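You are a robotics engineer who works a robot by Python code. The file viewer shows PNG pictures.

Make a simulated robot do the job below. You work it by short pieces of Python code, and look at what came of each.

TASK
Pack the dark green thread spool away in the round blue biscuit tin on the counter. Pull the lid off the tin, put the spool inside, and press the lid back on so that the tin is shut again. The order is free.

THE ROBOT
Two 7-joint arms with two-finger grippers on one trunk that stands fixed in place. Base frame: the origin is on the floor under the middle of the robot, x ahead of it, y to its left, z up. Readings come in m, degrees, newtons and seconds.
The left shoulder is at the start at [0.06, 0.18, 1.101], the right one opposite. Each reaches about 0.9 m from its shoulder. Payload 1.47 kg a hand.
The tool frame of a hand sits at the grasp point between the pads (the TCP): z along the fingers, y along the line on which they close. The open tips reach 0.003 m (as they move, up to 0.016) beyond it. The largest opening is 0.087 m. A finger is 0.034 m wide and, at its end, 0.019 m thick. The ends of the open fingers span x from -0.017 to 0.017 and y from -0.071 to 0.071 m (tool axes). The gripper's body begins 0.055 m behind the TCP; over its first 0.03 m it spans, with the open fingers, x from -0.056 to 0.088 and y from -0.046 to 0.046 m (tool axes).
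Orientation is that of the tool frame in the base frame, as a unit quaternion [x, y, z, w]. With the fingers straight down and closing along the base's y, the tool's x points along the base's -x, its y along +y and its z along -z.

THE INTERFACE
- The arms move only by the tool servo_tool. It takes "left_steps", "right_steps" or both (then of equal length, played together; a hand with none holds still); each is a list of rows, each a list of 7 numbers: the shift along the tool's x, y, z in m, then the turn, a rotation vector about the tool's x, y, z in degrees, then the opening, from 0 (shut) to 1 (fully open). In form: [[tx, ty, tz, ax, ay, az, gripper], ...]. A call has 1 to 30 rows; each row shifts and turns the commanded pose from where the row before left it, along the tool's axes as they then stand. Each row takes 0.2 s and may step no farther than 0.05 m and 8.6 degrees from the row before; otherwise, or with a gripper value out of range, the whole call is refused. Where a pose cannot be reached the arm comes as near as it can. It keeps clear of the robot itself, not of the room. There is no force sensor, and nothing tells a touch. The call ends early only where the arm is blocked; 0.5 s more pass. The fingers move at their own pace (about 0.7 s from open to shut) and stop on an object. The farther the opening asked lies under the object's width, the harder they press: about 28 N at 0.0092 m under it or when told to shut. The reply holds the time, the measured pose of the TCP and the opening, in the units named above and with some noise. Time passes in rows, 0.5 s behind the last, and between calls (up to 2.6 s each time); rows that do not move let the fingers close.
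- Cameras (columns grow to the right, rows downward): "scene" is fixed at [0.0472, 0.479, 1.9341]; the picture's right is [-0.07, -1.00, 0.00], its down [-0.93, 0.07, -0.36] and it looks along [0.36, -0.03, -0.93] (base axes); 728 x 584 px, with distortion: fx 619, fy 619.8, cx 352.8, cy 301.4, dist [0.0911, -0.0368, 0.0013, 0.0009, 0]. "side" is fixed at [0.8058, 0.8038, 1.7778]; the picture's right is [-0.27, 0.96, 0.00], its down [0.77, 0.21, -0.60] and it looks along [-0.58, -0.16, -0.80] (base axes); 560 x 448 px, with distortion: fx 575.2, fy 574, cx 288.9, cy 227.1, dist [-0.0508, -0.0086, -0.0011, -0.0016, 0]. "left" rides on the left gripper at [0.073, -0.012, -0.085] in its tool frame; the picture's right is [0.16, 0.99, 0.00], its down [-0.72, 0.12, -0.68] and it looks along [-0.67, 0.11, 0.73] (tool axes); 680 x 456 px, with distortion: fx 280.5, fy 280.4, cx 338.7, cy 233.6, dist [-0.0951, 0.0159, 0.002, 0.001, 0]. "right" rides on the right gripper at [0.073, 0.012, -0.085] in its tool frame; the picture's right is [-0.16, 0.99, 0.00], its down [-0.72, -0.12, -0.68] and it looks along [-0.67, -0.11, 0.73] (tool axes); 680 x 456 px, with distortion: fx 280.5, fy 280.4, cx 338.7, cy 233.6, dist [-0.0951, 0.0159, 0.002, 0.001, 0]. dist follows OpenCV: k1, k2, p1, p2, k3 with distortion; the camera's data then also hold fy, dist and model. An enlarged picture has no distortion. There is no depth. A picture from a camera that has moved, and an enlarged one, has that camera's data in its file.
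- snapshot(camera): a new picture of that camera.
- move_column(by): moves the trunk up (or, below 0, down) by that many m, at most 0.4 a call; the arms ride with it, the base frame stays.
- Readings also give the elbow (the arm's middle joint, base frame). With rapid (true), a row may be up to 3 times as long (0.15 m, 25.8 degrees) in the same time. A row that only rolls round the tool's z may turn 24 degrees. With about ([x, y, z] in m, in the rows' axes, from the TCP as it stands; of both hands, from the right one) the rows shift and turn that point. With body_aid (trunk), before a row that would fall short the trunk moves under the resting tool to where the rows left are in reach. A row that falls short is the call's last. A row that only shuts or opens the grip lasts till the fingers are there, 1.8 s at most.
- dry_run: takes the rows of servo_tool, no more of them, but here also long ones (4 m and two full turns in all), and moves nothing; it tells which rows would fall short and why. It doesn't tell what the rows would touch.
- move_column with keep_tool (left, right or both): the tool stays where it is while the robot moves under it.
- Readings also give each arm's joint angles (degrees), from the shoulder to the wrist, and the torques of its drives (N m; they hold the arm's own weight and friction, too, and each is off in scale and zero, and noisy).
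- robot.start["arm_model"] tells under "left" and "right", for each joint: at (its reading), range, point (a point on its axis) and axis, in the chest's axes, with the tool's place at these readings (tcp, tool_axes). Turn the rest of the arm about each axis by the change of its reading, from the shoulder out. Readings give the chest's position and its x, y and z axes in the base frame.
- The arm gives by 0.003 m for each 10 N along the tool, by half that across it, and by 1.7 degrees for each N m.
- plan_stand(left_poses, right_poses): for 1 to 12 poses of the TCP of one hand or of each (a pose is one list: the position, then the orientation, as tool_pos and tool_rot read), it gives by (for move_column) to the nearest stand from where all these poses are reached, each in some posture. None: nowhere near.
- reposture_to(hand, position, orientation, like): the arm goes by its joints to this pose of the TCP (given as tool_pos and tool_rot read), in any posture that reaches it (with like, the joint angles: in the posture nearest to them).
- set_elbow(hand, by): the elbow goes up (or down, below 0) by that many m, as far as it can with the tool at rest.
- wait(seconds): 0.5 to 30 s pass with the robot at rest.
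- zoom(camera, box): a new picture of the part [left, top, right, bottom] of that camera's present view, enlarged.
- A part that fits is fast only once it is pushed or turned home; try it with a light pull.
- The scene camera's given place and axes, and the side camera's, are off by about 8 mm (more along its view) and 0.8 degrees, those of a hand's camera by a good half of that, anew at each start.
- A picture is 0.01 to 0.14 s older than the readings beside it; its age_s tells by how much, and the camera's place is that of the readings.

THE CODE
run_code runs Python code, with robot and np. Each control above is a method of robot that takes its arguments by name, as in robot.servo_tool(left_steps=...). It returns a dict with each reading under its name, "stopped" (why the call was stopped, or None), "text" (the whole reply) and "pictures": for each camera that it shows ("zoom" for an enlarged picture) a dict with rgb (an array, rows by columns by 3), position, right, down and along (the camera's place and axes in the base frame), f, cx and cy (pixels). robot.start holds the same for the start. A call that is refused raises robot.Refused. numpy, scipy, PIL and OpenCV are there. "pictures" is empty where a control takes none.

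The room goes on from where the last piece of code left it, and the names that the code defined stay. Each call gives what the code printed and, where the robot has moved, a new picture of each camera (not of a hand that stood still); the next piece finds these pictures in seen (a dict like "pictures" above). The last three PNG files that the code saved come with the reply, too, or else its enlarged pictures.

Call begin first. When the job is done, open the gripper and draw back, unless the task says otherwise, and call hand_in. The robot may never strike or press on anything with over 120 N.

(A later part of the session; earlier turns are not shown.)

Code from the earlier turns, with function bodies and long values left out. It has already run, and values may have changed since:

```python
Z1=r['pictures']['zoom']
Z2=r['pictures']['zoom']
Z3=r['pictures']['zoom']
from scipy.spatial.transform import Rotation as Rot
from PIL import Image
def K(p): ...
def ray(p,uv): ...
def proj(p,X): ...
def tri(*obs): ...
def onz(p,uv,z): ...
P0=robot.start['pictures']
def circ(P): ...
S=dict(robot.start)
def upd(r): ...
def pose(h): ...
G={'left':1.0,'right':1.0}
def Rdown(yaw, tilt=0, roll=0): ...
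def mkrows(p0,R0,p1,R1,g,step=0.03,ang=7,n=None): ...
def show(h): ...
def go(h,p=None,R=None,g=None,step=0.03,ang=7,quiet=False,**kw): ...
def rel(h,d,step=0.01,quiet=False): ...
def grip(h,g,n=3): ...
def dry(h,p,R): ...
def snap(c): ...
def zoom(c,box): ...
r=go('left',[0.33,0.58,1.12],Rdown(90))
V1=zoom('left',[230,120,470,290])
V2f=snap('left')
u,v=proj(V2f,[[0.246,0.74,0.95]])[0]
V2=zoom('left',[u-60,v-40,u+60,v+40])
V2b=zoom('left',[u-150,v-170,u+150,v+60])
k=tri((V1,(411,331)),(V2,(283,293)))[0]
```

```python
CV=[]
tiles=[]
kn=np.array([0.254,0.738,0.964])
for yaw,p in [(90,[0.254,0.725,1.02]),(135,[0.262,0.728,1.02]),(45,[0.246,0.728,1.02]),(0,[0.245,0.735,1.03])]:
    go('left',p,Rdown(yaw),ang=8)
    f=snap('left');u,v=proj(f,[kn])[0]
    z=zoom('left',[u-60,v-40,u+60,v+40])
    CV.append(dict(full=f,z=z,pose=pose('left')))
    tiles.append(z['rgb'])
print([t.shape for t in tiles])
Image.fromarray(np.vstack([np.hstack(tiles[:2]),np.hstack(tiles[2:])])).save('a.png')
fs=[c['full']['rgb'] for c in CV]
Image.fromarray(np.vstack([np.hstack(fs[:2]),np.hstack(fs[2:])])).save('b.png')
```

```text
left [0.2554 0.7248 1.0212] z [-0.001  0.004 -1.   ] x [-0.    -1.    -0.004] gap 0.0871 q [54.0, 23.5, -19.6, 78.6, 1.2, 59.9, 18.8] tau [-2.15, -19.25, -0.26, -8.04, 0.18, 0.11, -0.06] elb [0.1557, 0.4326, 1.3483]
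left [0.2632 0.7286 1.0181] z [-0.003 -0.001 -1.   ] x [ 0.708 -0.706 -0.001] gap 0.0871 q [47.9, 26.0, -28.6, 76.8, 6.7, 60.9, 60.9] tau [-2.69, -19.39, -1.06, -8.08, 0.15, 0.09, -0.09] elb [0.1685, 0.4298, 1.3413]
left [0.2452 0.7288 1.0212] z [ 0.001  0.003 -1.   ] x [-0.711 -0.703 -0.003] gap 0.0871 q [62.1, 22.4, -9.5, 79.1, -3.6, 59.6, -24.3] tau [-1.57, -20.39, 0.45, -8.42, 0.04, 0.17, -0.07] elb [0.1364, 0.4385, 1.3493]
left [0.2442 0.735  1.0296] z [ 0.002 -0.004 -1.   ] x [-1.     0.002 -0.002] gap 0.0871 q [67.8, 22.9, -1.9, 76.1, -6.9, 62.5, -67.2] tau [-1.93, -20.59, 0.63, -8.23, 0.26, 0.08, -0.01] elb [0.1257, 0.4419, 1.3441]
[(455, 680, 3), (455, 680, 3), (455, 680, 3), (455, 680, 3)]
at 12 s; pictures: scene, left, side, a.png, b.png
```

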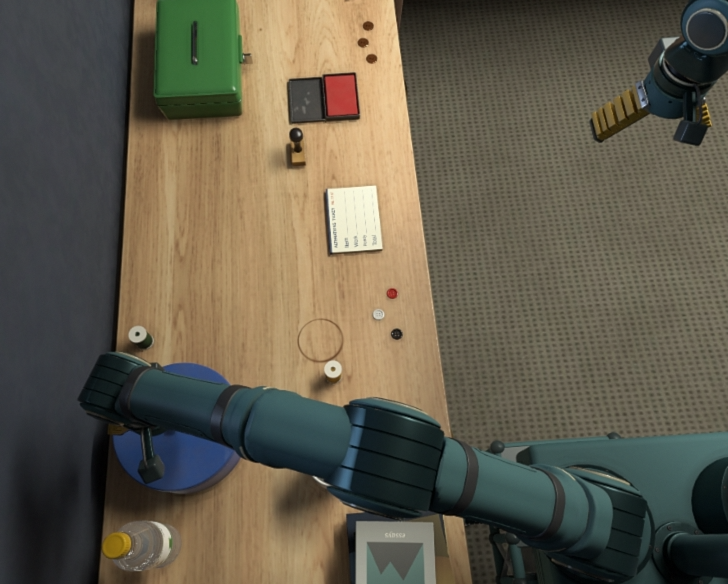

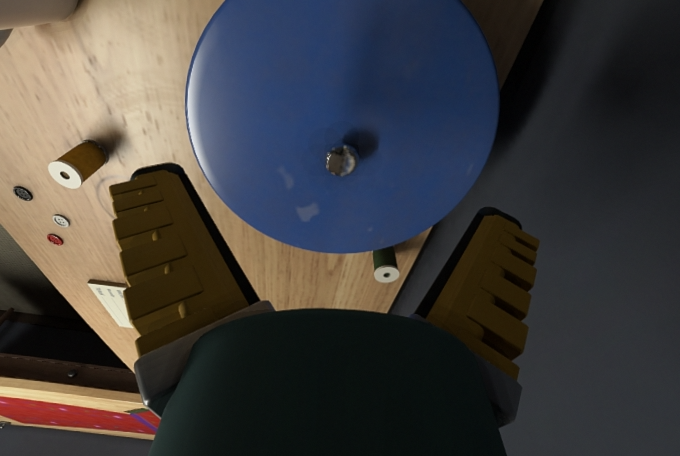

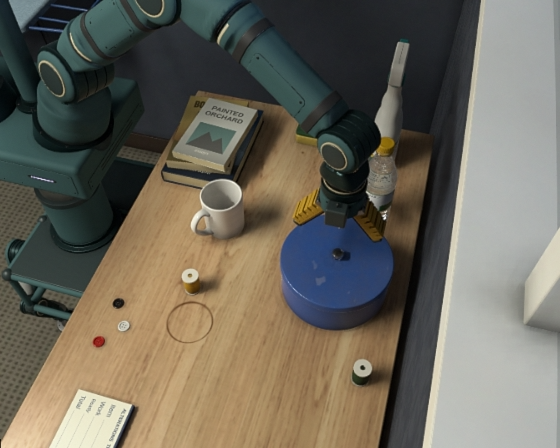

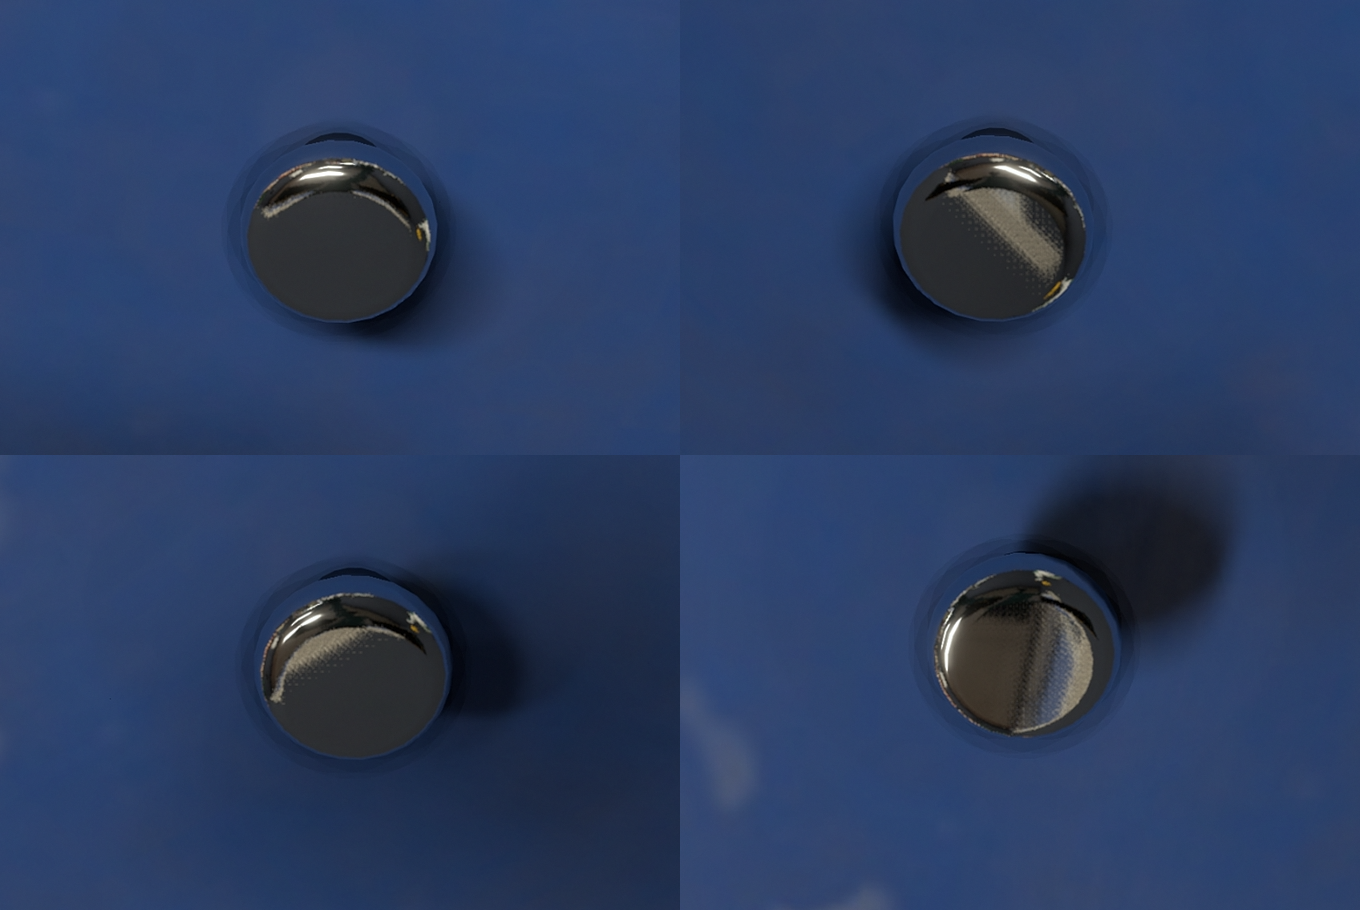

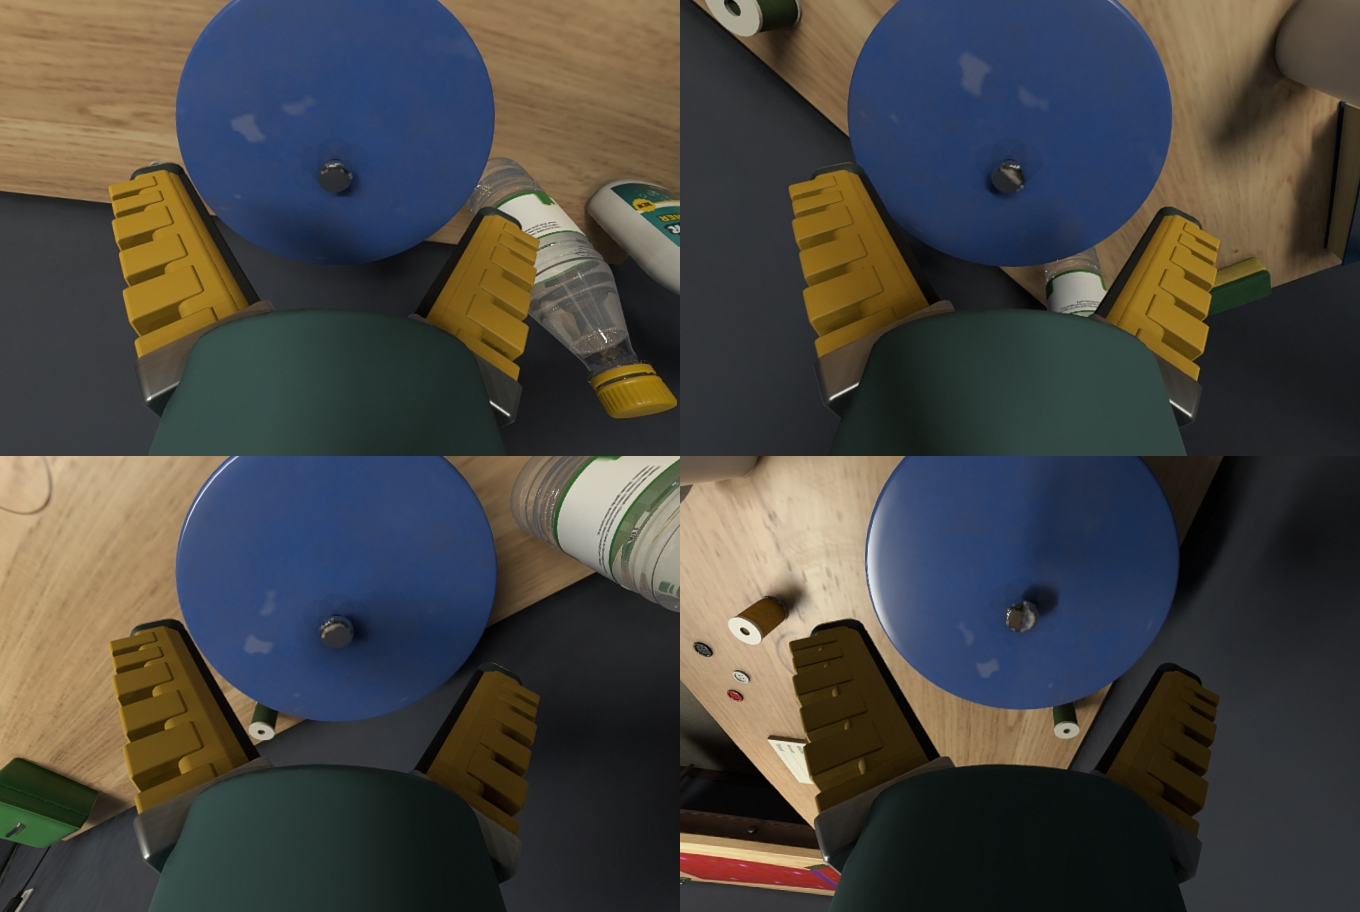

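```python
from scipy.optimize import least_squares
def corr(p,x):
    R=np.array([p['right'],p['down'],p['along']],float)
    U,_,Vt=np.linalg.svd(R);R=U@Vt
    q=dict(p);q['position']=np.array(p['position'])+R.T@x[:3]
    R2=(R.T@Rot.from_rotvec(x[3:]).as_matrix()).T
    q['right'],q['down'],q['along']=R2;return q
F=[c['full'] for c in CV];ZZ=[c['z'] for c in CV]
OB={'knob':[('L',V1,(411,328)),('L',V2,(283,281)),('L',ZZ[0],(339,231)),('L',ZZ[1],(310,228)),('L',ZZ[2],(355,212)),('L',ZZ[3],(347,190)),('D',Z1,(274,133)),('S',Z2,(318,326))],
'spool':[('L',Z3,(257,376)),('L',V1,(82,323)),('L',F[1],(53,7)),('L',F[2],(261,276)),('L',F[3],(386,274)),('D',Z1,(327,375)),('S',Z2,(209,69))],
'yel':[('L',P0['left'],(298,30)),('L',F[3],(66,175)),('S',P0['scene'],(333,370)),('D',P0['side'],(190,275))],
'blk':[('L',P0['left'],(208,72)),('L',F[3],(23,193)),('D',P0['side'],(118,303)),('S',P0['scene'],(396.5,334))],
'wh':[('L',P0['left'],(232,104)),('L',F[3],(61,221)),('D',P0['side'],(123,326)),('S',P0['scene'],(378,314))],
'red':[('L',P0['left'],(214.5,129)),('L',F[3],(55,239)),('D',P0['side'],(98.5,341.5)),('S',P0['scene'],(392,293))],
'ring':[('S',P0['scene'],(320.5,339.5)),('D',P0['side'],(189.5,322)),('L',P0['left'],(312,84))],
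'spot':[('L',Z3,(267,160)),('L',V1,(305,268)),('L',V2b,(197,294)),('L',F[0],(248,128)),('L',F[1],(293,74)),('L',F[2],(259,187)),('L',F[3],(307,212)),('D',Z1,(237,190)),('S',Z2,(358,230))]}
def bundle():
    global CAL,PT
    names=list(OB);X0=np.array([tri(*[(p,uv) for c,p,uv in OB[n]])[0] for n in names])
    def res(x):
        cal={'L':x[:6],'S':x[6:12],'D':x[12:18]};X=x[18:].reshape(-1,3);out=[]
        for i,n in enumerate(names):
            for c,p,uv in OB[n]:
                q=corr(p,cal[c]);e=(proj(q,X[i])[0]-uv)/q['f']
                d=np.linalg.norm(X[i]-q['position'])
                s=np.hypot(0.7/q['f'],(0.0005/d if c=='L' else 0.0005)); s=np.hypot(s,0.002 if c=='L' else 0)
                out+=list(e/s)
        out+=list(x[:3]/0.003)+list(x[3:6]/np.radians(0.35))+list(x[6:9]/0.006)+list(x[9:12]/np.radians(0.6))+list(x[12:15]/0.006)+list(x[15:18]/np.radians(0.6))
        return np.array(out)
    s=least_squares(res,np.r_[np.zeros(18),X0.ravel()],loss='soft_l1',x_scale=0.01)
    CAL={'L':s.x[:6],'S':s.x[6:12],'D':s.x[12:18]};PT={n:s.x[18+3*i:21+3*i] for i,n in enumerate(names)}
    sd=np.sqrt(np.diag(np.linalg.inv(s.jac.T@s.jac)))
    print('rms',np.sqrt(np.mean(s.fun**2)),np.abs(s.fun).max())
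    for c in CAL: print(c,CAL[c][:3].round(4),np.degrees(CAL[c][3:]).round(2))
    for i,n in enumerate(names): print(n,PT[n].round(4),sd[18+3*i:21+3*i].round(4))
bundle()
cL=lambda p:corr(p,CAL['L']);cS=lambda p:corr(p,CAL['S']);cD=lambda p:corr(p,CAL['D'])
for z in (0.94,0.945,0.95):
    print(z,circ([onz(cL(V1),uv,z) for uv in [(205,290),(617,270),(400,430),(260,388),(540,388),(400,128)]]),circ([onz(cL(V2b),uv,z) for uv in [(92,275),(552,285),(330,433),(160,385),(490,390),(310,133)]]),circ([onz(cL(F[0]),uv,z) for uv in [(176,115),(494,115),(335,265),(240,0),(432,0)]]))
print('base',circ([onz(cL(V2b),uv,0.86) for uv in [(325,20),(230,43),(420,43),(170,95),(480,95)]]))
```

```text
rms 0.6209035219731092 2.1648219868901895
L [ 0.0027  0.0001 -0.0001] [-0.2  -0.04 -0.11]
S [-0.0003 -0.003  -0.0036] [0.04 0.28 0.56]
D [ 0.0006  0.0001 -0.0101] [-0.09  0.08  0.03]
knob [0.2517 0.7408 0.9594] [0.0004 0.0004 0.0027]
spool [0.4231 0.824  0.9031] [0.0008 0.0009 0.0029]
yel [0.3312 0.4894 0.9012] [0.001  0.001  0.0031]
blk [0.3994 0.3682 0.8584] [0.0014 0.0013 0.0032]
wh [0.44   0.3979 0.8593] [0.0014 0.0013 0.0032]
red [0.4798 0.3683 0.859 ] [0.0016 0.0015 0.0034]
ring [0.3992 0.5081 0.8562] [0.0013 0.0011 0.004 ]
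spot [0.3061 0.7232 0.9469] [0.0004 0.0005 0.0027]
0.94 (array([0.2485, 0.7447]), np.float64(0.1014), np.float64(0.0006)) (array([0.2506, 0.7488]), np.float64(0.1037), np.float64(0.0003)) (array([0.2512, 0.7443]), np.float64(0.1026), np.float64(0.0004))
0.945 (array([0.2502, 0.7402]), np.float64(0.0995), np.float64(0.0006)) (array([0.2514, 0.7425]), np.float64(0.1004), np.float64(0.0003)) (array([0.2516, 0.7415]), np.float64(0.0995), np.float64(0.0004))
0.95 (array([0.2519, 0.7358]), np.float64(0.0976), np.float64(0.0006)) (array([0.2523, 0.7361]), np.float64(0.097), np.float64(0.0003)) (array([0.2519, 0.7387]), np.float64(0.0964), np.float64(0.0004))
base (array([0.2522, 0.7392]), np.float64(0.096), np.float64(0.0001))
at 12 s; pictures: none, as the robot has not moved
```

```python
go('left',[0.2517,0.7408,1.01],Rdown(90),g=0.5)
go('left',[0.2517,0.7408,1.01],Rdown(90))
grip('left',0.0)
TC=snap('left'); TCz=zoom('left',[260,110,420,250]); TCs=zoom('side',[290,170,390,280])
p,R=pose('left')
for t in ([0,0,0],[0,0,0.016],[0.017,0,0.016],[0.01,0,0.016]): print(t,proj(cL(TCz),[p+R.apply(t)]),proj(cD(TCs),[p+R.apply(t)]))
```

```text
left [0.2518 0.74   1.0105] z [-0.     0.003 -1.   ] x [ 0.003 -1.    -0.003] gap 0.0448 q [55.8, 26.2, -19.5, 75.1, 2.7, 60.7, 17.3] tau [-2.44, -20.41, -0.46, -7.98, 0.1, 0.03, -0.08] elb [0.1616, 0.441, 1.3322]
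left [0.2518 0.74   1.0091] z [ 0.     0.003 -1.   ] x [ 0.    -1.    -0.003] gap 0.0448 q [55.9, 26.5, -19.4, 74.9, 2.7, 60.7, 17.1] tau [-2.1, -20.39, -0.18, -8.53, 0.2, 0.1, -0.09] elb [0.1586, 0.4425, 1.3343]
left [0.2517 0.7401 1.009 ] z [ 0.     0.003 -1.   ] x [ 0.    -1.    -0.003] gap 0.0002 q [55.9, 26.5, -19.4, 74.8, 2.8, 60.7, 17.1] tau [-2.45, -20.61, -0.38, -8.17, 0.16, 0.08, -0.06] elb [0.1586, 0.4431, 1.3341]
[0, 0, 0] [[314.43222489 366.15096483]] [[277.62202601 267.61142089]]
[0, 0, 0.016] [[316.73749342 292.17196042]] [[274.99020758 289.95081441]]
[0.017, 0, 0.016] [[335.93878757 184.7585781 ]] [[235.31747244 281.2054215 ]]
[0.01, 0, 0.016] [[327.58242776 231.50463928]] [[251.62645537 284.80054705]]
at 17 s; pictures: scene, left, side, 035_zoom.png, 036_zoom.png
```

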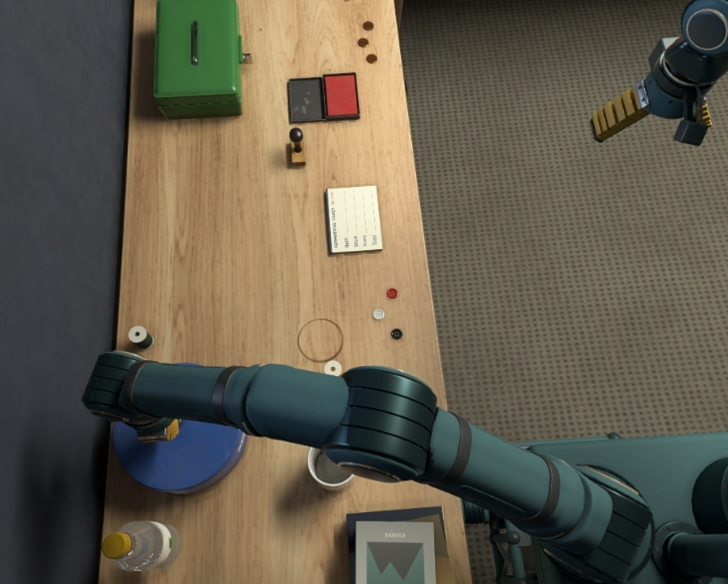

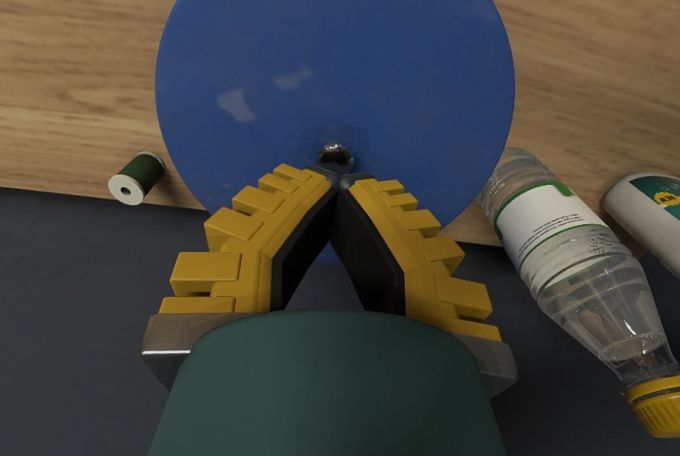

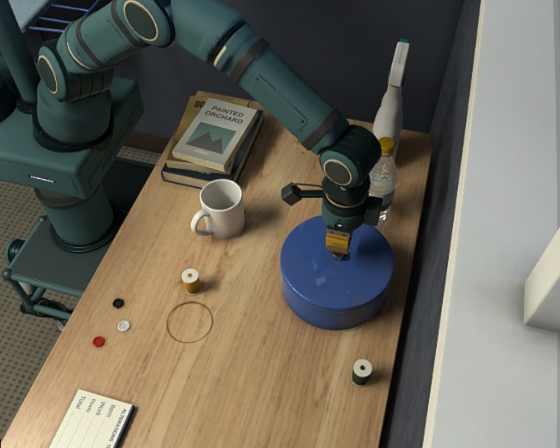

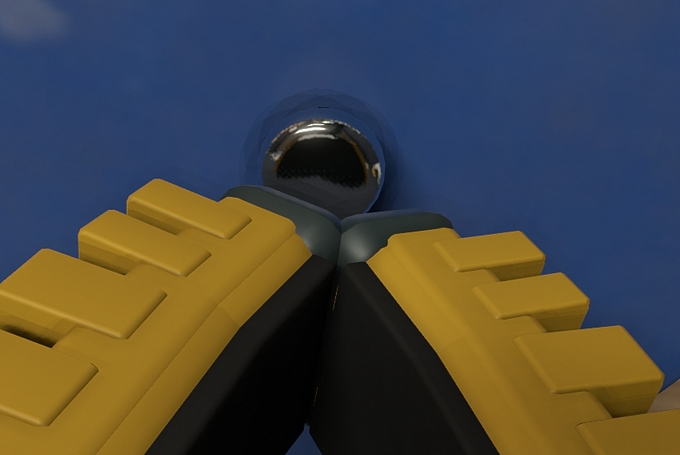

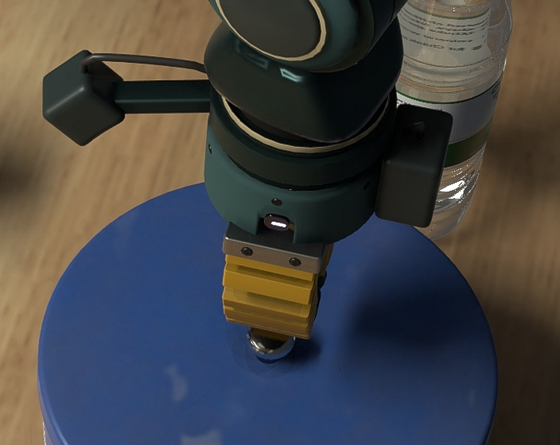

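```python
grip('left',0.45)
go('left',[0.2517,0.7408,0.98],Rdown(90),step=0.01)
go('left',[0.2517,0.7408,0.965],Rdown(90),step=0.004)
a=zoom('left',[260,130,420,270]); b=zoom('side',[300,215,380,285])
```

```text
left [0.2517 0.7401 1.009 ] z [ 0.     0.003 -1.   ] x [ 0.    -1.    -0.003] gap 0.0401 q [55.9, 26.5, -19.4, 74.8, 2.8, 60.7, 17.1] tau [-2.41, -20.79, -0.28, -8.18, 0.16, 0.07, -0.05] elb [0.1586, 0.4431, 1.3341]
left [0.251  0.7408 0.9799] z [ 0.     0.003 -1.   ] x [ 0.    -1.    -0.003] gap 0.0401 q [56.6, 28.7, -19.2, 76.2, 3.5, 57.3, 16.5] tau [-2.48, -21.49, -0.37, -7.79, 0.2, 0.02, -0.07] elb [0.1649, 0.4526, 1.3239]
left [0.2516 0.7404 0.966 ] z [-0.003 -0.008 -1.   ] x [ 0.003 -1.     0.008] gap 0.0401 q [57.0, 30.0, -19.0, 76.1, 4.0, 56.5, 16.2] tau [-2.27, -21.38, -0.31, -8.27, 0.24, 0.17, -0.09] elb [0.1667, 0.4554, 1.3156]
at 20 s; pictures: scene, left, side, 041_zoom.png, 042_zoom.png
```

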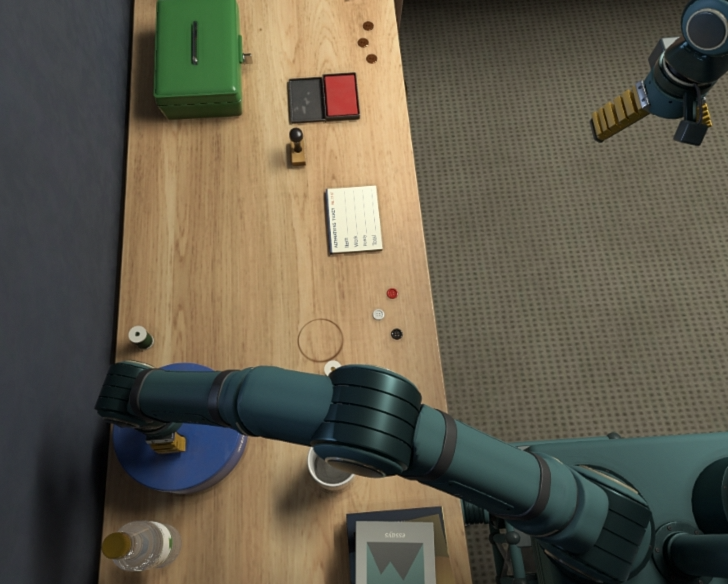

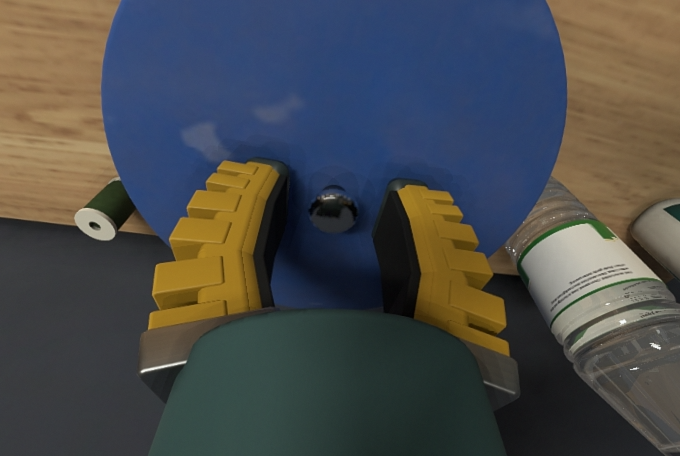

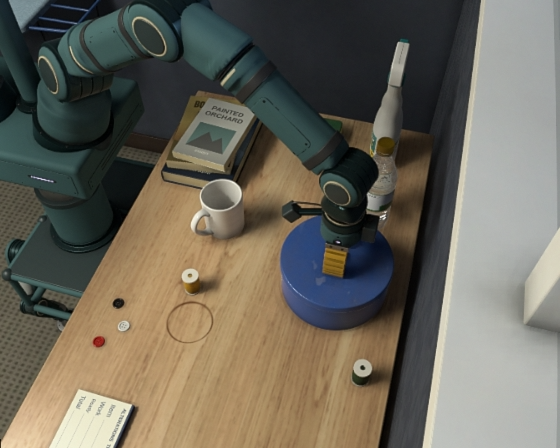

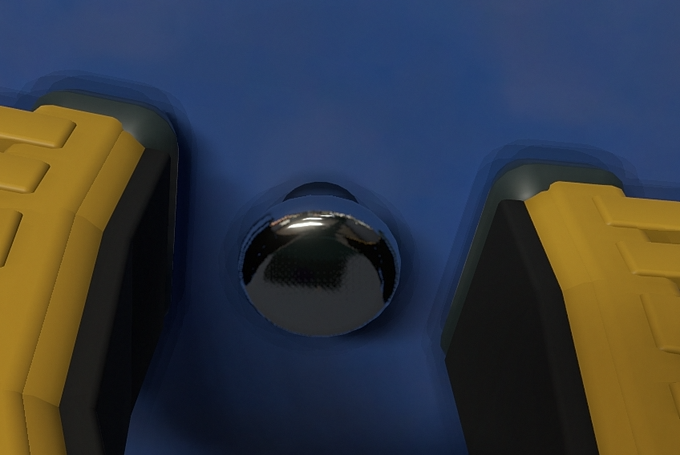

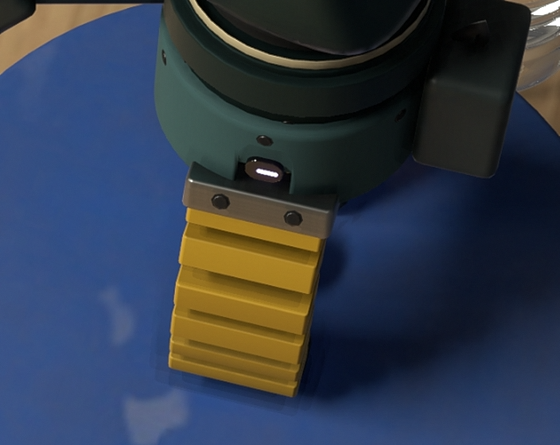

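```python
go('left',[0.2517,0.7408,0.9645],Rdown(90),step=0.004)
grip('left',0.28,2)
grip('left',0.0,3)
GP=pose('left'); G0=snap('left'); G0z=zoom('left',[260,130,420,270]); R0side=zoom('side',[270,225,410,335]); R0scene=zoom('scene',[100,350,270,510])
def tau(n=6):
    T=[]
    for i in range(n):
        r=robot.snapshot(camera='side')
        if 'left_joint torques' in r: T.append(r['left_joint torques'])
    return np.mean(T,0).round(2) if T else None
print(tau(2))
rel('left',[0,0,0.012],step=0.002)
R1side=zoom('side',[270,225,410,335])
Image.fromarray(np.hstack([R0side['rgb'],R1side['rgb']])).save('a.png')
Image.fromarray(G0z['rgb']).save('b.png')
```

```text
left [0.2532 0.7409 0.965 ] z [-0.001  0.001 -1.   ] x [-0.    -1.    -0.001] gap 0.0401 q [57.0, 30.0, -19.0, 76.4, 4.0, 55.7, 16.3] tau [-2.04, -20.34, -0.63, -8.09, 0.18, 0.0, -0.09] elb [0.1667, 0.4554, 1.3156]
left [0.2528 0.7409 0.9648] z [-0.001  0.001 -1.   ] x [-0.    -1.    -0.001] gap 0.0261 q [57.0, 30.0, -19.0, 76.5, 4.0, 55.6, 16.2] tau [-2.59, -20.33, -0.47, -7.18, 0.19, 0.01, -0.06] elb [0.1669, 0.4545, 1.3145]
left [0.2518 0.7408 0.9652] z [ 0.     0.003 -1.   ] x [-0.003 -1.    -0.003] gap 0.0137 q [56.9, 29.9, -19.0, 76.7, 4.0, 55.4, 16.2] tau [-2.13, -20.49, -0.88, -7.89, 0.04, -0.59, -0.04] elb [0.1634, 0.4534, 1.3146]
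None
left [0.2513 0.7411 0.9762] z [ 0.003  0.003 -1.   ] x [-0.001 -1.    -0.003] gap 0.0124 q [56.7, 29.0, -19.2, 76.3, 3.7, 56.6, 16.4] tau [-2.65, -21.82, -0.69, -8.55, 0.12, 0.14, -0.04] elb [0.1636, 0.451, 1.324]
at 25 s; pictures: scene, left, side, a.png, b.png
```

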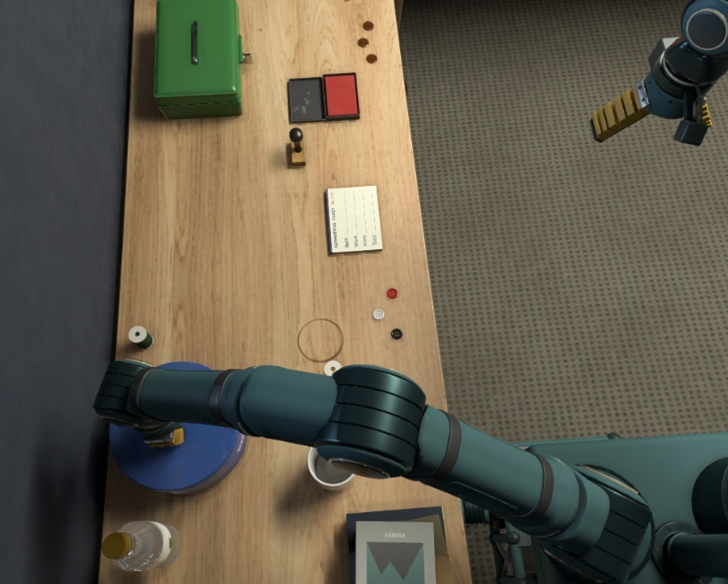

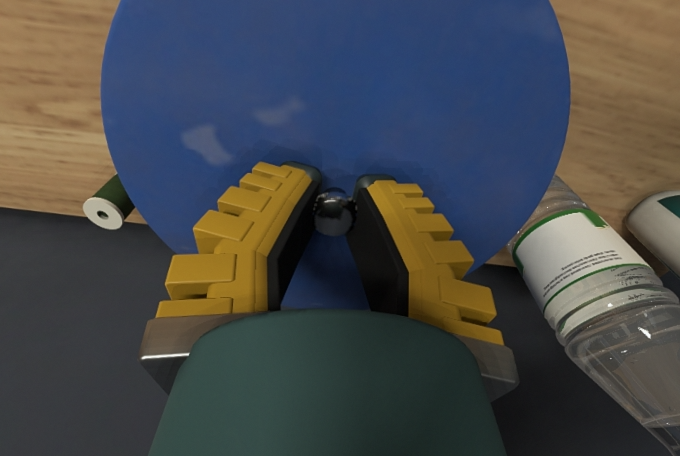

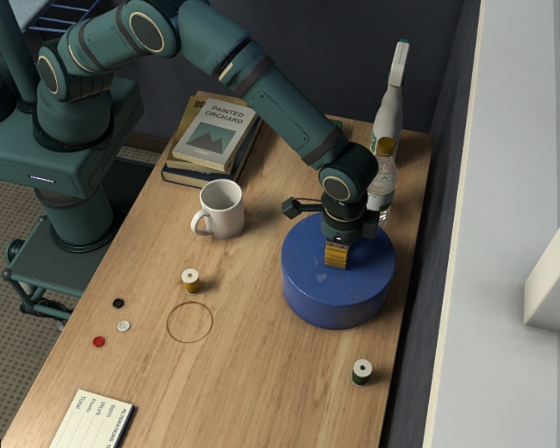

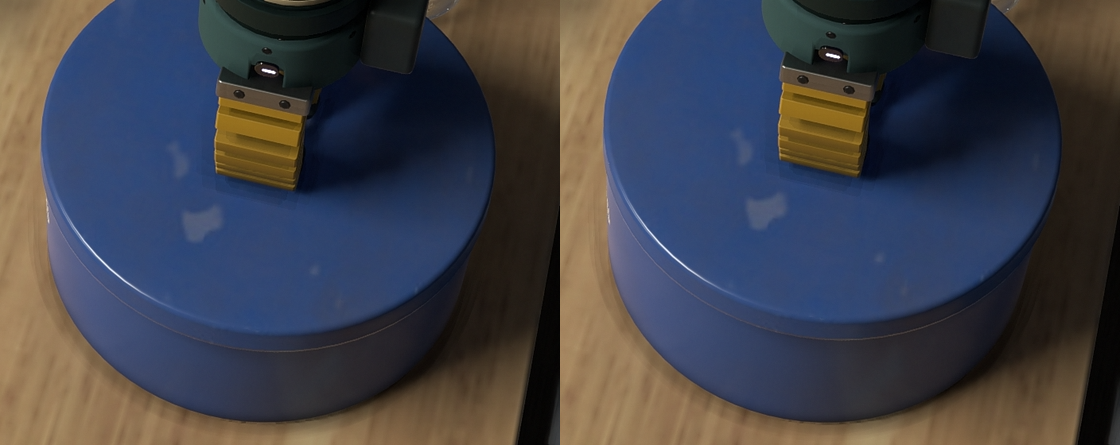

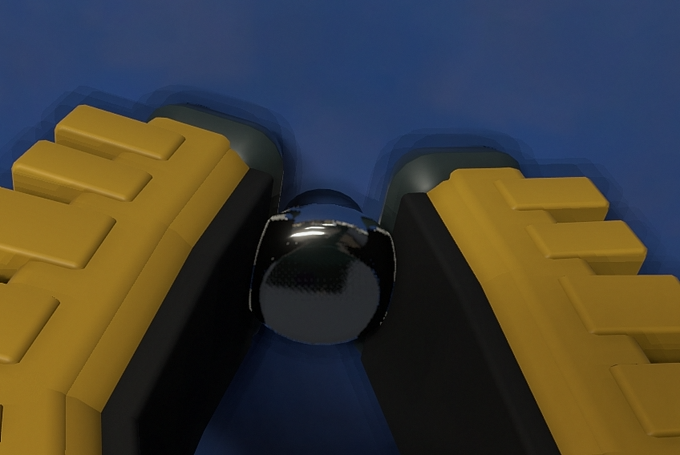

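```python
go('left',[0.2517,0.7408,0.995],Rdown(90),step=0.003)
R2side=zoom('side',[270,225,410,335])
go('left',[0.2517,0.7408,1.02],Rdown(90),step=0.006)
R3side=zoom('side',[270,225,410,335])
Image.fromarray(np.hstack([R2side['rgb'],R3side['rgb']])).save('a.png')
H1=snap('left')
```

```text
left [0.2533 0.7412 0.9944] z [ 0.003  0.003 -1.   ] x [-0.001 -1.    -0.003] gap 0.0124 q [55.9, 27.6, -19.5, 75.6, 3.2, 58.8, 16.8] tau [-2.28, -21.71, -0.64, -8.2, 0.16, 0.1, -0.09] elb [0.1613, 0.4456, 1.3305]
left [0.2502 0.741  1.0201] z [-0.007 -0.004 -1.   ] x [-0.003 -1.     0.004] gap 0.0124 q [55.4, 26.0, -20.0, 73.8, 2.5, 62.7, 17.1] tau [-2.83, -20.74, -0.35, -8.22, 0.16, -0.01, 0.02] elb [0.1573, 0.4446, 1.3392]
at 28 s; pictures: scene, left, side, a.png
```

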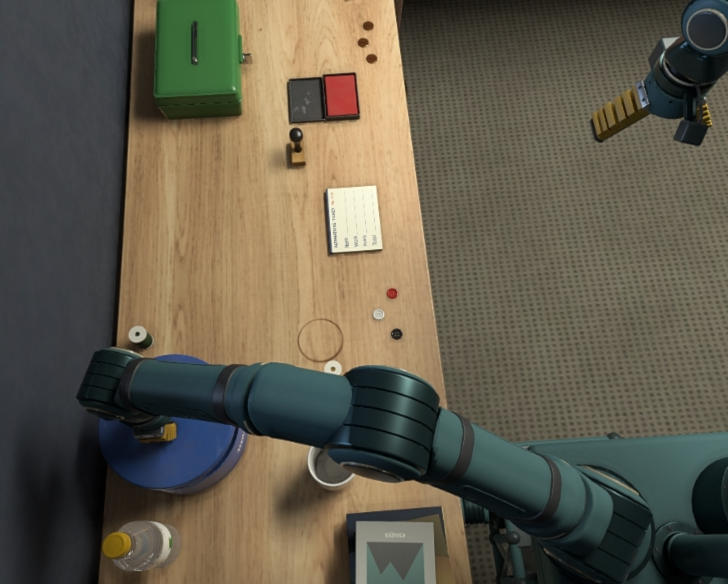

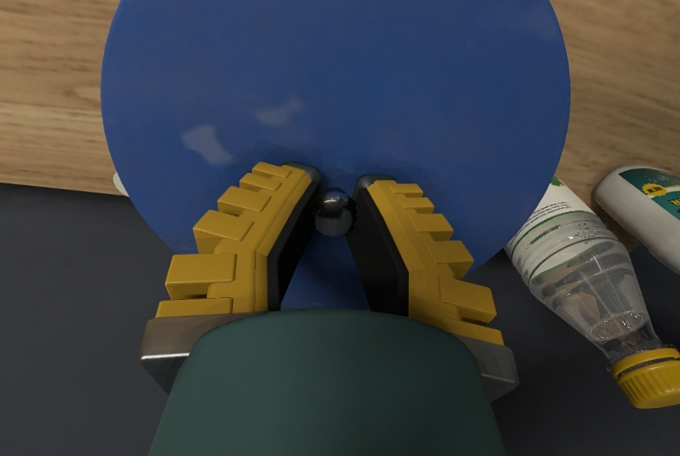

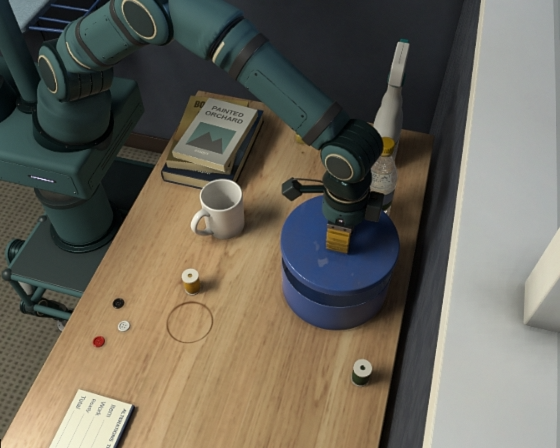

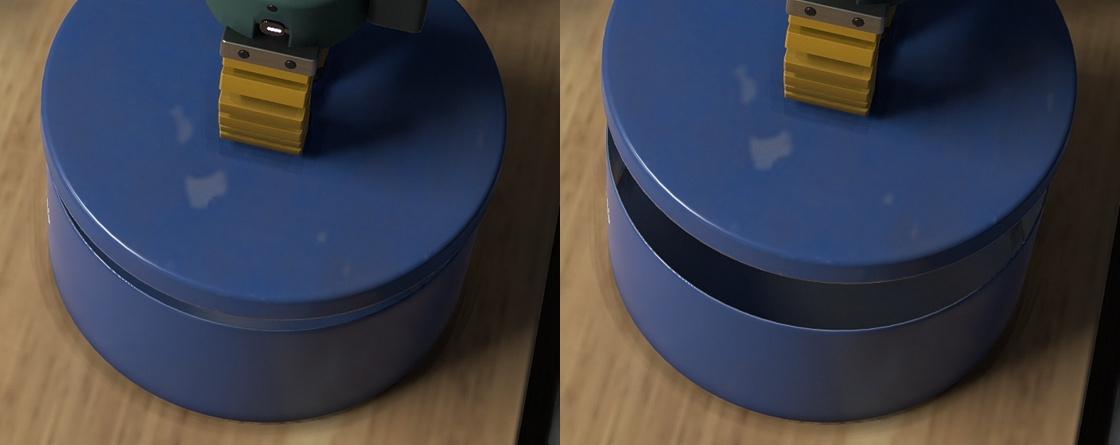

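```python
dry('left',[0.50,0.63,0.89],Rdown(90))
go('left',[0.50,0.63,1.02],Rdown(90),step=0.02)
go('left',[0.50,0.63,0.915],Rdown(90),step=0.012)
T1=zoom('side',[270,205,410,335]);T2=zoom('scene',[100,350,270,510]); T3=zoom('side',[180,290,370,448])
```

```text
every row is in reach
left [0.5014 0.6307 1.0224] z [ 0.006  0.003 -1.   ] x [ 0.    -1.    -0.003] gap 0.0124 q [31.9, 37.4, -17.3, 61.3, -4.0, 68.0, 46.5] tau [-5.04, -22.59, 0.84, -8.66, 0.27, -0.03, -0.1] elb [0.2649, 0.4059, 1.3057]
left [0.5001 0.6303 0.9148] z [-0.004  0.004 -1.   ] x [-0.    -1.    -0.004] gap 0.0124 q [34.6, 44.9, -17.1, 65.4, -2.7, 56.5, 45.9] tau [-5.67, -23.24, 0.61, -8.42, 0.25, 0.15, -0.06] elb [0.2829, 0.4199, 1.2622]
at 34 s; pictures: scene, left, side, 065_zoom.png, 066_zoom.png, 067_zoom.png
```

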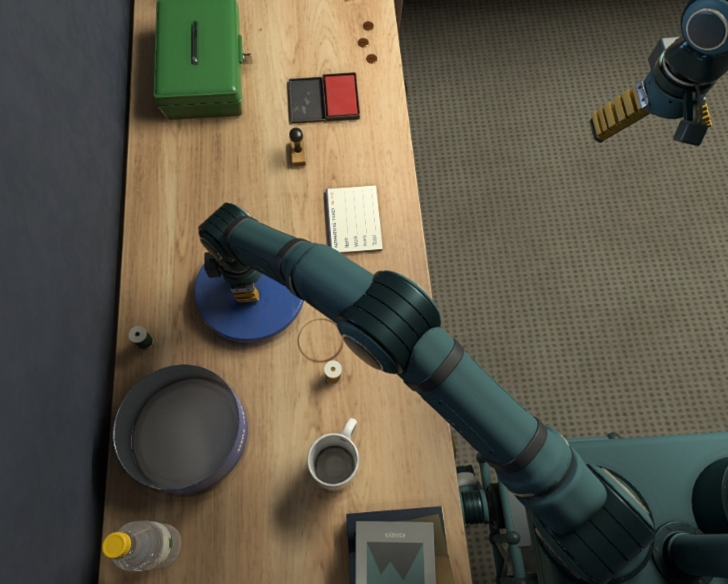

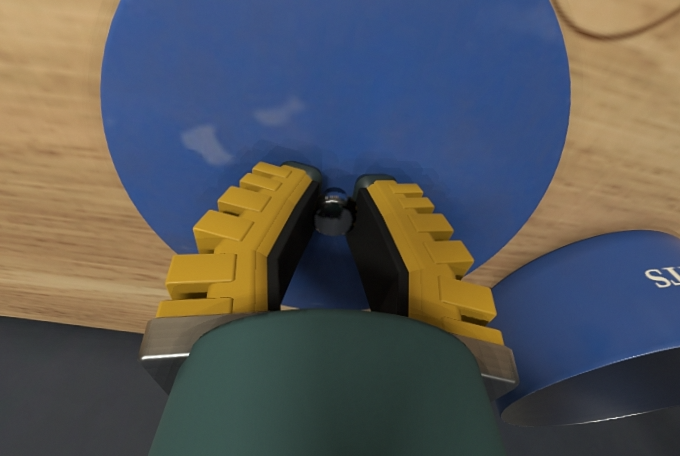

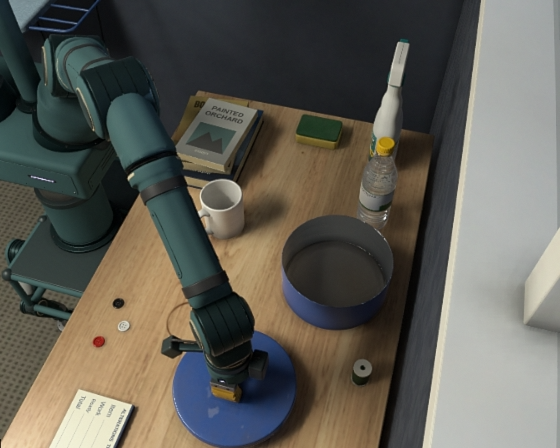

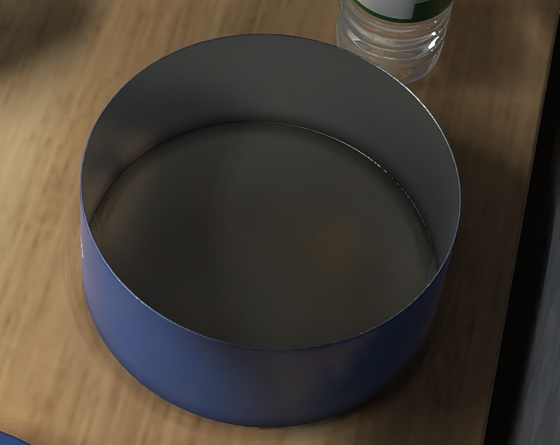

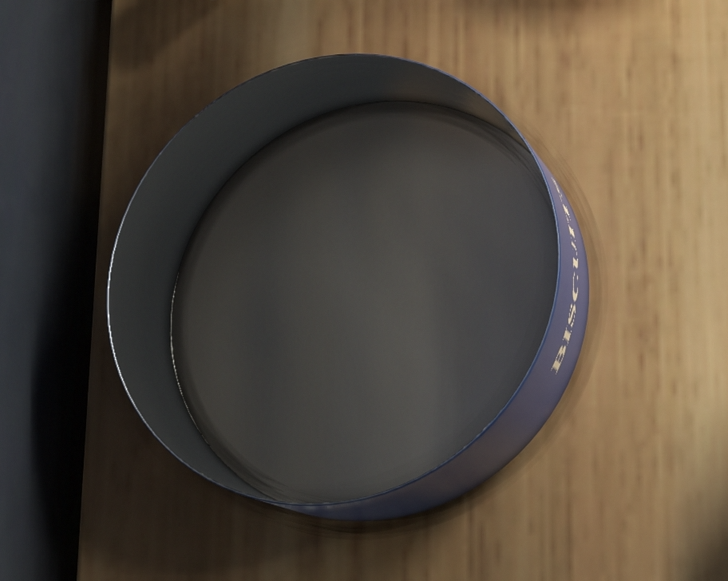

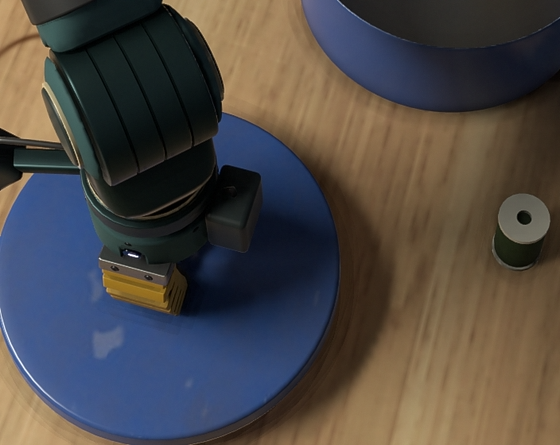

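```python
def lidsig(p):
    # silhouette of the lid in the hand picture: left and right edge columns at some rows
    im=p['rgb'].astype(float);m=(im[...,2]-im[...,0])>25
    out=[]
    for r in (10,60,110):
        c=np.where(m[r,60:620])[0]+60;out+= [int(c.min()),int(c.max())]
    return out
print(lidsig(G0),lidsig(H1))
go('left',[0.50,0.63,0.903],Rdown(90),step=0.004)
for i in range(4):
    upd(robot.servo_tool(left_steps=[[0,0,0.002,0,0,0,0.0]]))
    show('left');print(lidsig(snap('left')))
T3=zoom('side',[180,290,370,448])
```

```text
[116, 553, 103, 567, 102, 569] [117, 552, 103, 566, 102, 568]
left [0.5003 0.6294 0.9027] z [-0.004 -0.004 -1.   ] x [ 0.    -1.     0.004] gap 0.0124 q [35.2, 46.1, -16.8, 65.0, -2.3, 56.0, 45.6] tau [-6.02, -23.17, 0.29, -8.18, 0.17, -0.01, 0.01] elb [0.2898, 0.4219, 1.2544]
left [0.5012 0.6303 0.9011] z [-0.003 -0.003 -1.   ] x [ 0.    -1.     0.003] gap 0.0124 q [35.2, 46.3, -16.8, 65.0, -2.2, 55.8, 45.6] tau [-5.58, -23.38, 0.22, -8.52, 0.22, -0.01, -0.06] elb [0.288, 0.4194, 1.2515]
[116, 552, 103, 567, 102, 568]
left [0.5007 0.6296 0.8977] z [-0.004 -0.004 -1.   ] x [ 0.    -1.     0.004] gap 0.0124 q [35.3, 46.5, -16.8, 64.9, -2.2, 55.7, 45.6] tau [-5.76, -23.57, 0.18, -8.42, 0.19, -0.02, -0.07] elb [0.2905, 0.4212, 1.2495]
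[116, 552, 103, 567, 102, 568]
left [0.5004 0.6297 0.8968] z [-0.004 -0.004 -1.   ] x [ 0.    -1.     0.004] gap 0.0124 q [35.3, 46.6, -16.8, 65.0, -2.2, 55.5, 45.6] tau [-5.96, -23.49, 0.3, -8.4, 0.16, 0.14, -0.03] elb [0.2926, 0.4239, 1.248]
[116, 552, 103, 567, 102, 568]
left [0.5005 0.6295 0.8953] z [-0.003 -0.003 -1.   ] x [ 0.    -1.     0.003] gap 0.0119 q [35.4, 46.7, -16.8, 65.0, -2.2, 55.2, 45.6] tau [-5.56, -22.68, 0.14, -7.91, 0.19, -0.04, -0.06] elb [0.291, 0.4221, 1.2496]
[117, 551, 103, 566, 102, 568]
at 37 s; pictures: scene, left, side, 078_zoom.png
```

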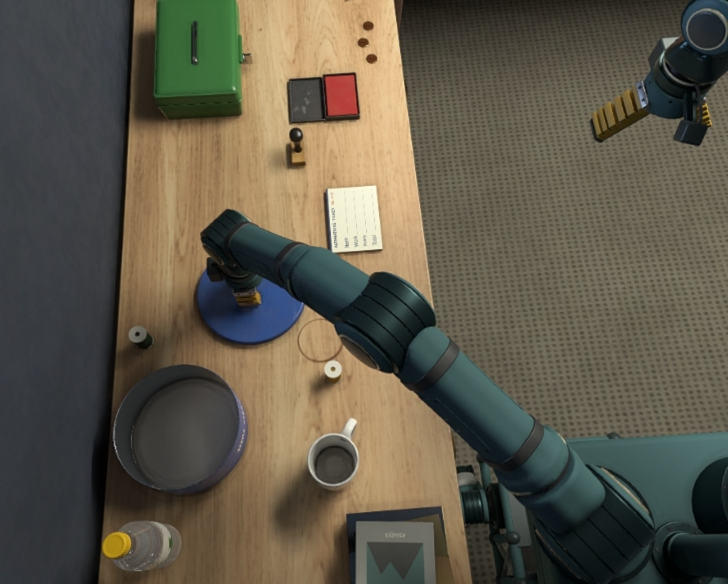

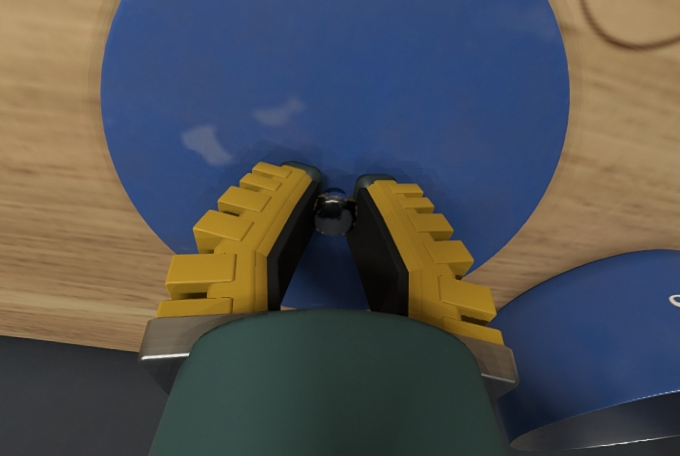

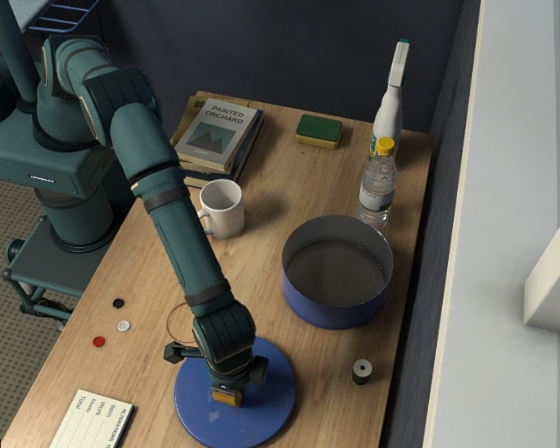

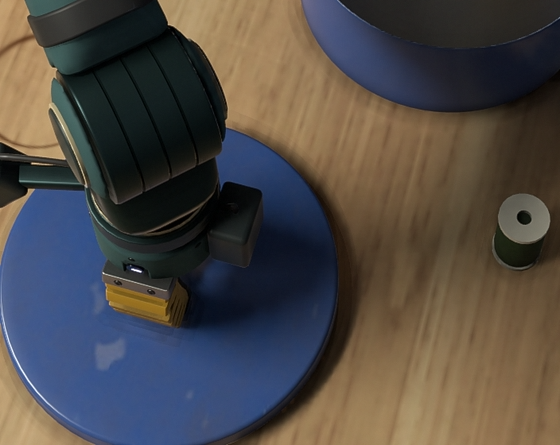

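```python
LP=pose('left')
grip('left',0.3,2);grip('left',0.5,2)
go('left',[0.50,0.63,0.93],Rdown(90),step=0.01)
L1=snap('left')
go('left',[0.47,0.65,1.0],Rdown(85,5),step=0.02)
for yaw,t in [(75,15),(75,18),(75,22),(85,20),(85,25)]:
    print(yaw,t);dry('left',[0.423,0.824,0.895],Rdown(yaw,t))
```

```text
left [0.5005 0.6295 0.8953] z [-0.003 -0.003 -1.   ] x [ 0.    -1.     0.003] gap 0.0275 q [35.4, 46.7, -16.8, 65.0, -2.2, 55.2, 45.6] tau [-5.58, -22.38, 0.21, -7.87, 0.16, 0.12, -0.05] elb [0.291, 0.4221, 1.2496]
left [0.5005 0.6294 0.8952] z [-0.003 -0.003 -1.   ] x [ 0.    -1.     0.003] gap 0.0451 q [35.4, 46.7, -16.8, 65.0, -2.2, 55.2, 45.6] tau [-5.83, -22.98, 0.21, -7.72, 0.15, 0.09, -0.05] elb [0.291, 0.4221, 1.2496]
left [0.4991 0.6314 0.9288] z [ 0.006 -0.006 -1.   ] x [-0.    -1.     0.006] gap 0.0451 q [34.5, 43.4, -17.0, 65.6, -2.3, 57.7, 45.4] tau [-5.44, -21.81, 0.18, -8.22, 0.19, 0.16, -0.07] elb [0.2787, 0.4157, 1.2705]
left [0.4701 0.6478 1.0004] z [ 0.005  0.092 -0.996] x [-0.086 -0.992 -0.092] gap 0.0451 q [32.4, 34.5, -19.3, 70.1, -7.1, 58.2, 41.1] tau [-5.03, -20.67, 0.55, -8.87, 0.19, 0.03, -0.07] elb [0.2512, 0.4077, 1.3147]
75 15
every row is in reach
75 18
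every row is in reach
75 22
every row is in reach
85 20
every row is in reach
85 25
every row is in reach
at 41 s; pictures: scene, left, side
```

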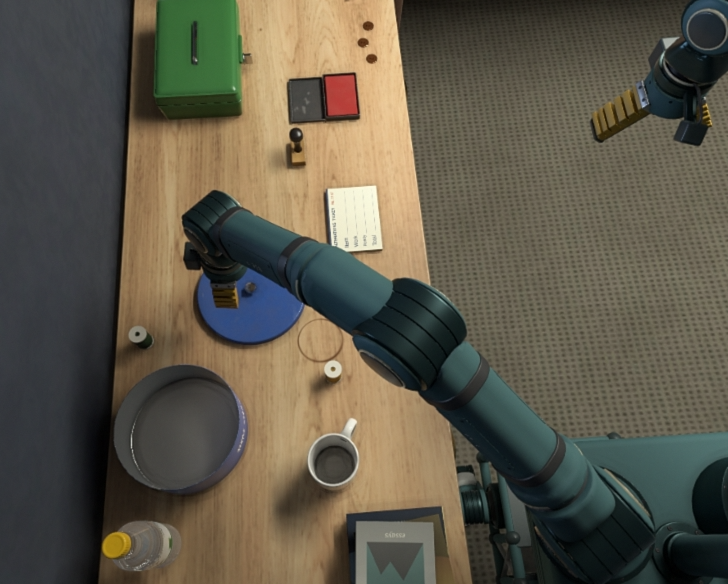

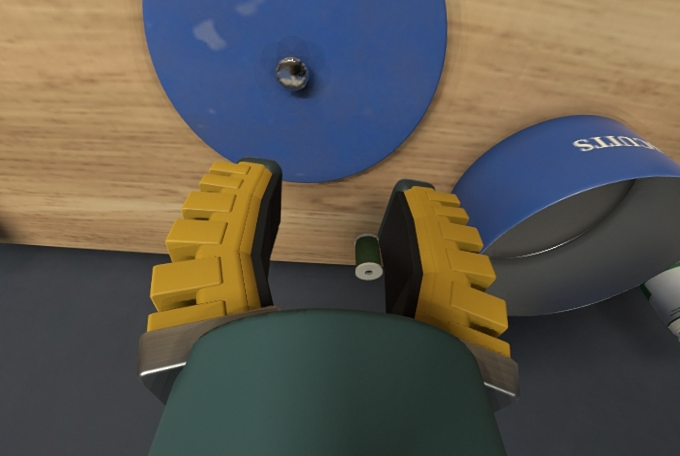

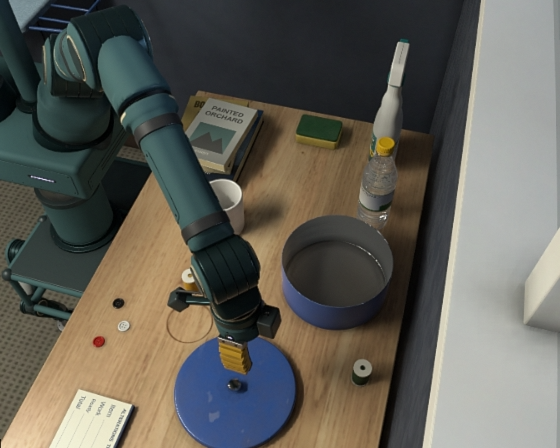

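```python
RS=Rdown(80,18);az=RS.apply([0,0,1]);ps=np.array([0.4231,0.8235,0.893])
go('left',ps-0.09*az,RS,g=0.62,step=0.02)
go('left',ps-0.055*az,RS,step=0.01)
f=snap('left');u,v=proj(cL(f),[PT['spool']])[0]
SP1=zoom('left',[u-75,v-60,u+75,v+40]);print(proj(cL(SP1),[PT['spool'],[0.4231,0.824,0.857]]))
b=zoom('side',[290,270,430,410])
```

```text
left [0.4184 0.7983 0.9789] z [ 0.058  0.302 -0.952] x [-0.162 -0.938 -0.308] gap 0.0557 q [47.3, 43.7, -18.0, 52.3, -5.5, 51.5, 24.9] tau [-4.87, -24.34, -0.67, -8.74, -0.05, -0.38, -0.04] elb [0.2377, 0.4622, 1.2571]
left [0.4195 0.8055 0.9454] z [ 0.047  0.303 -0.952] x [-0.164 -0.938 -0.307] gap 0.0557 q [48.7, 48.0, -17.9, 49.2, -5.1, 50.3, 24.8] tau [-4.69, -24.84, -0.26, -8.63, 0.1, -0.35, -0.08] elb [0.2452, 0.4694, 1.2248]
[[344.44438077 281.05892721]
 [363.11609615  26.72197841]]
at 44 s; pictures: scene, left, side, 094_zoom.png, 095_zoom.png
```

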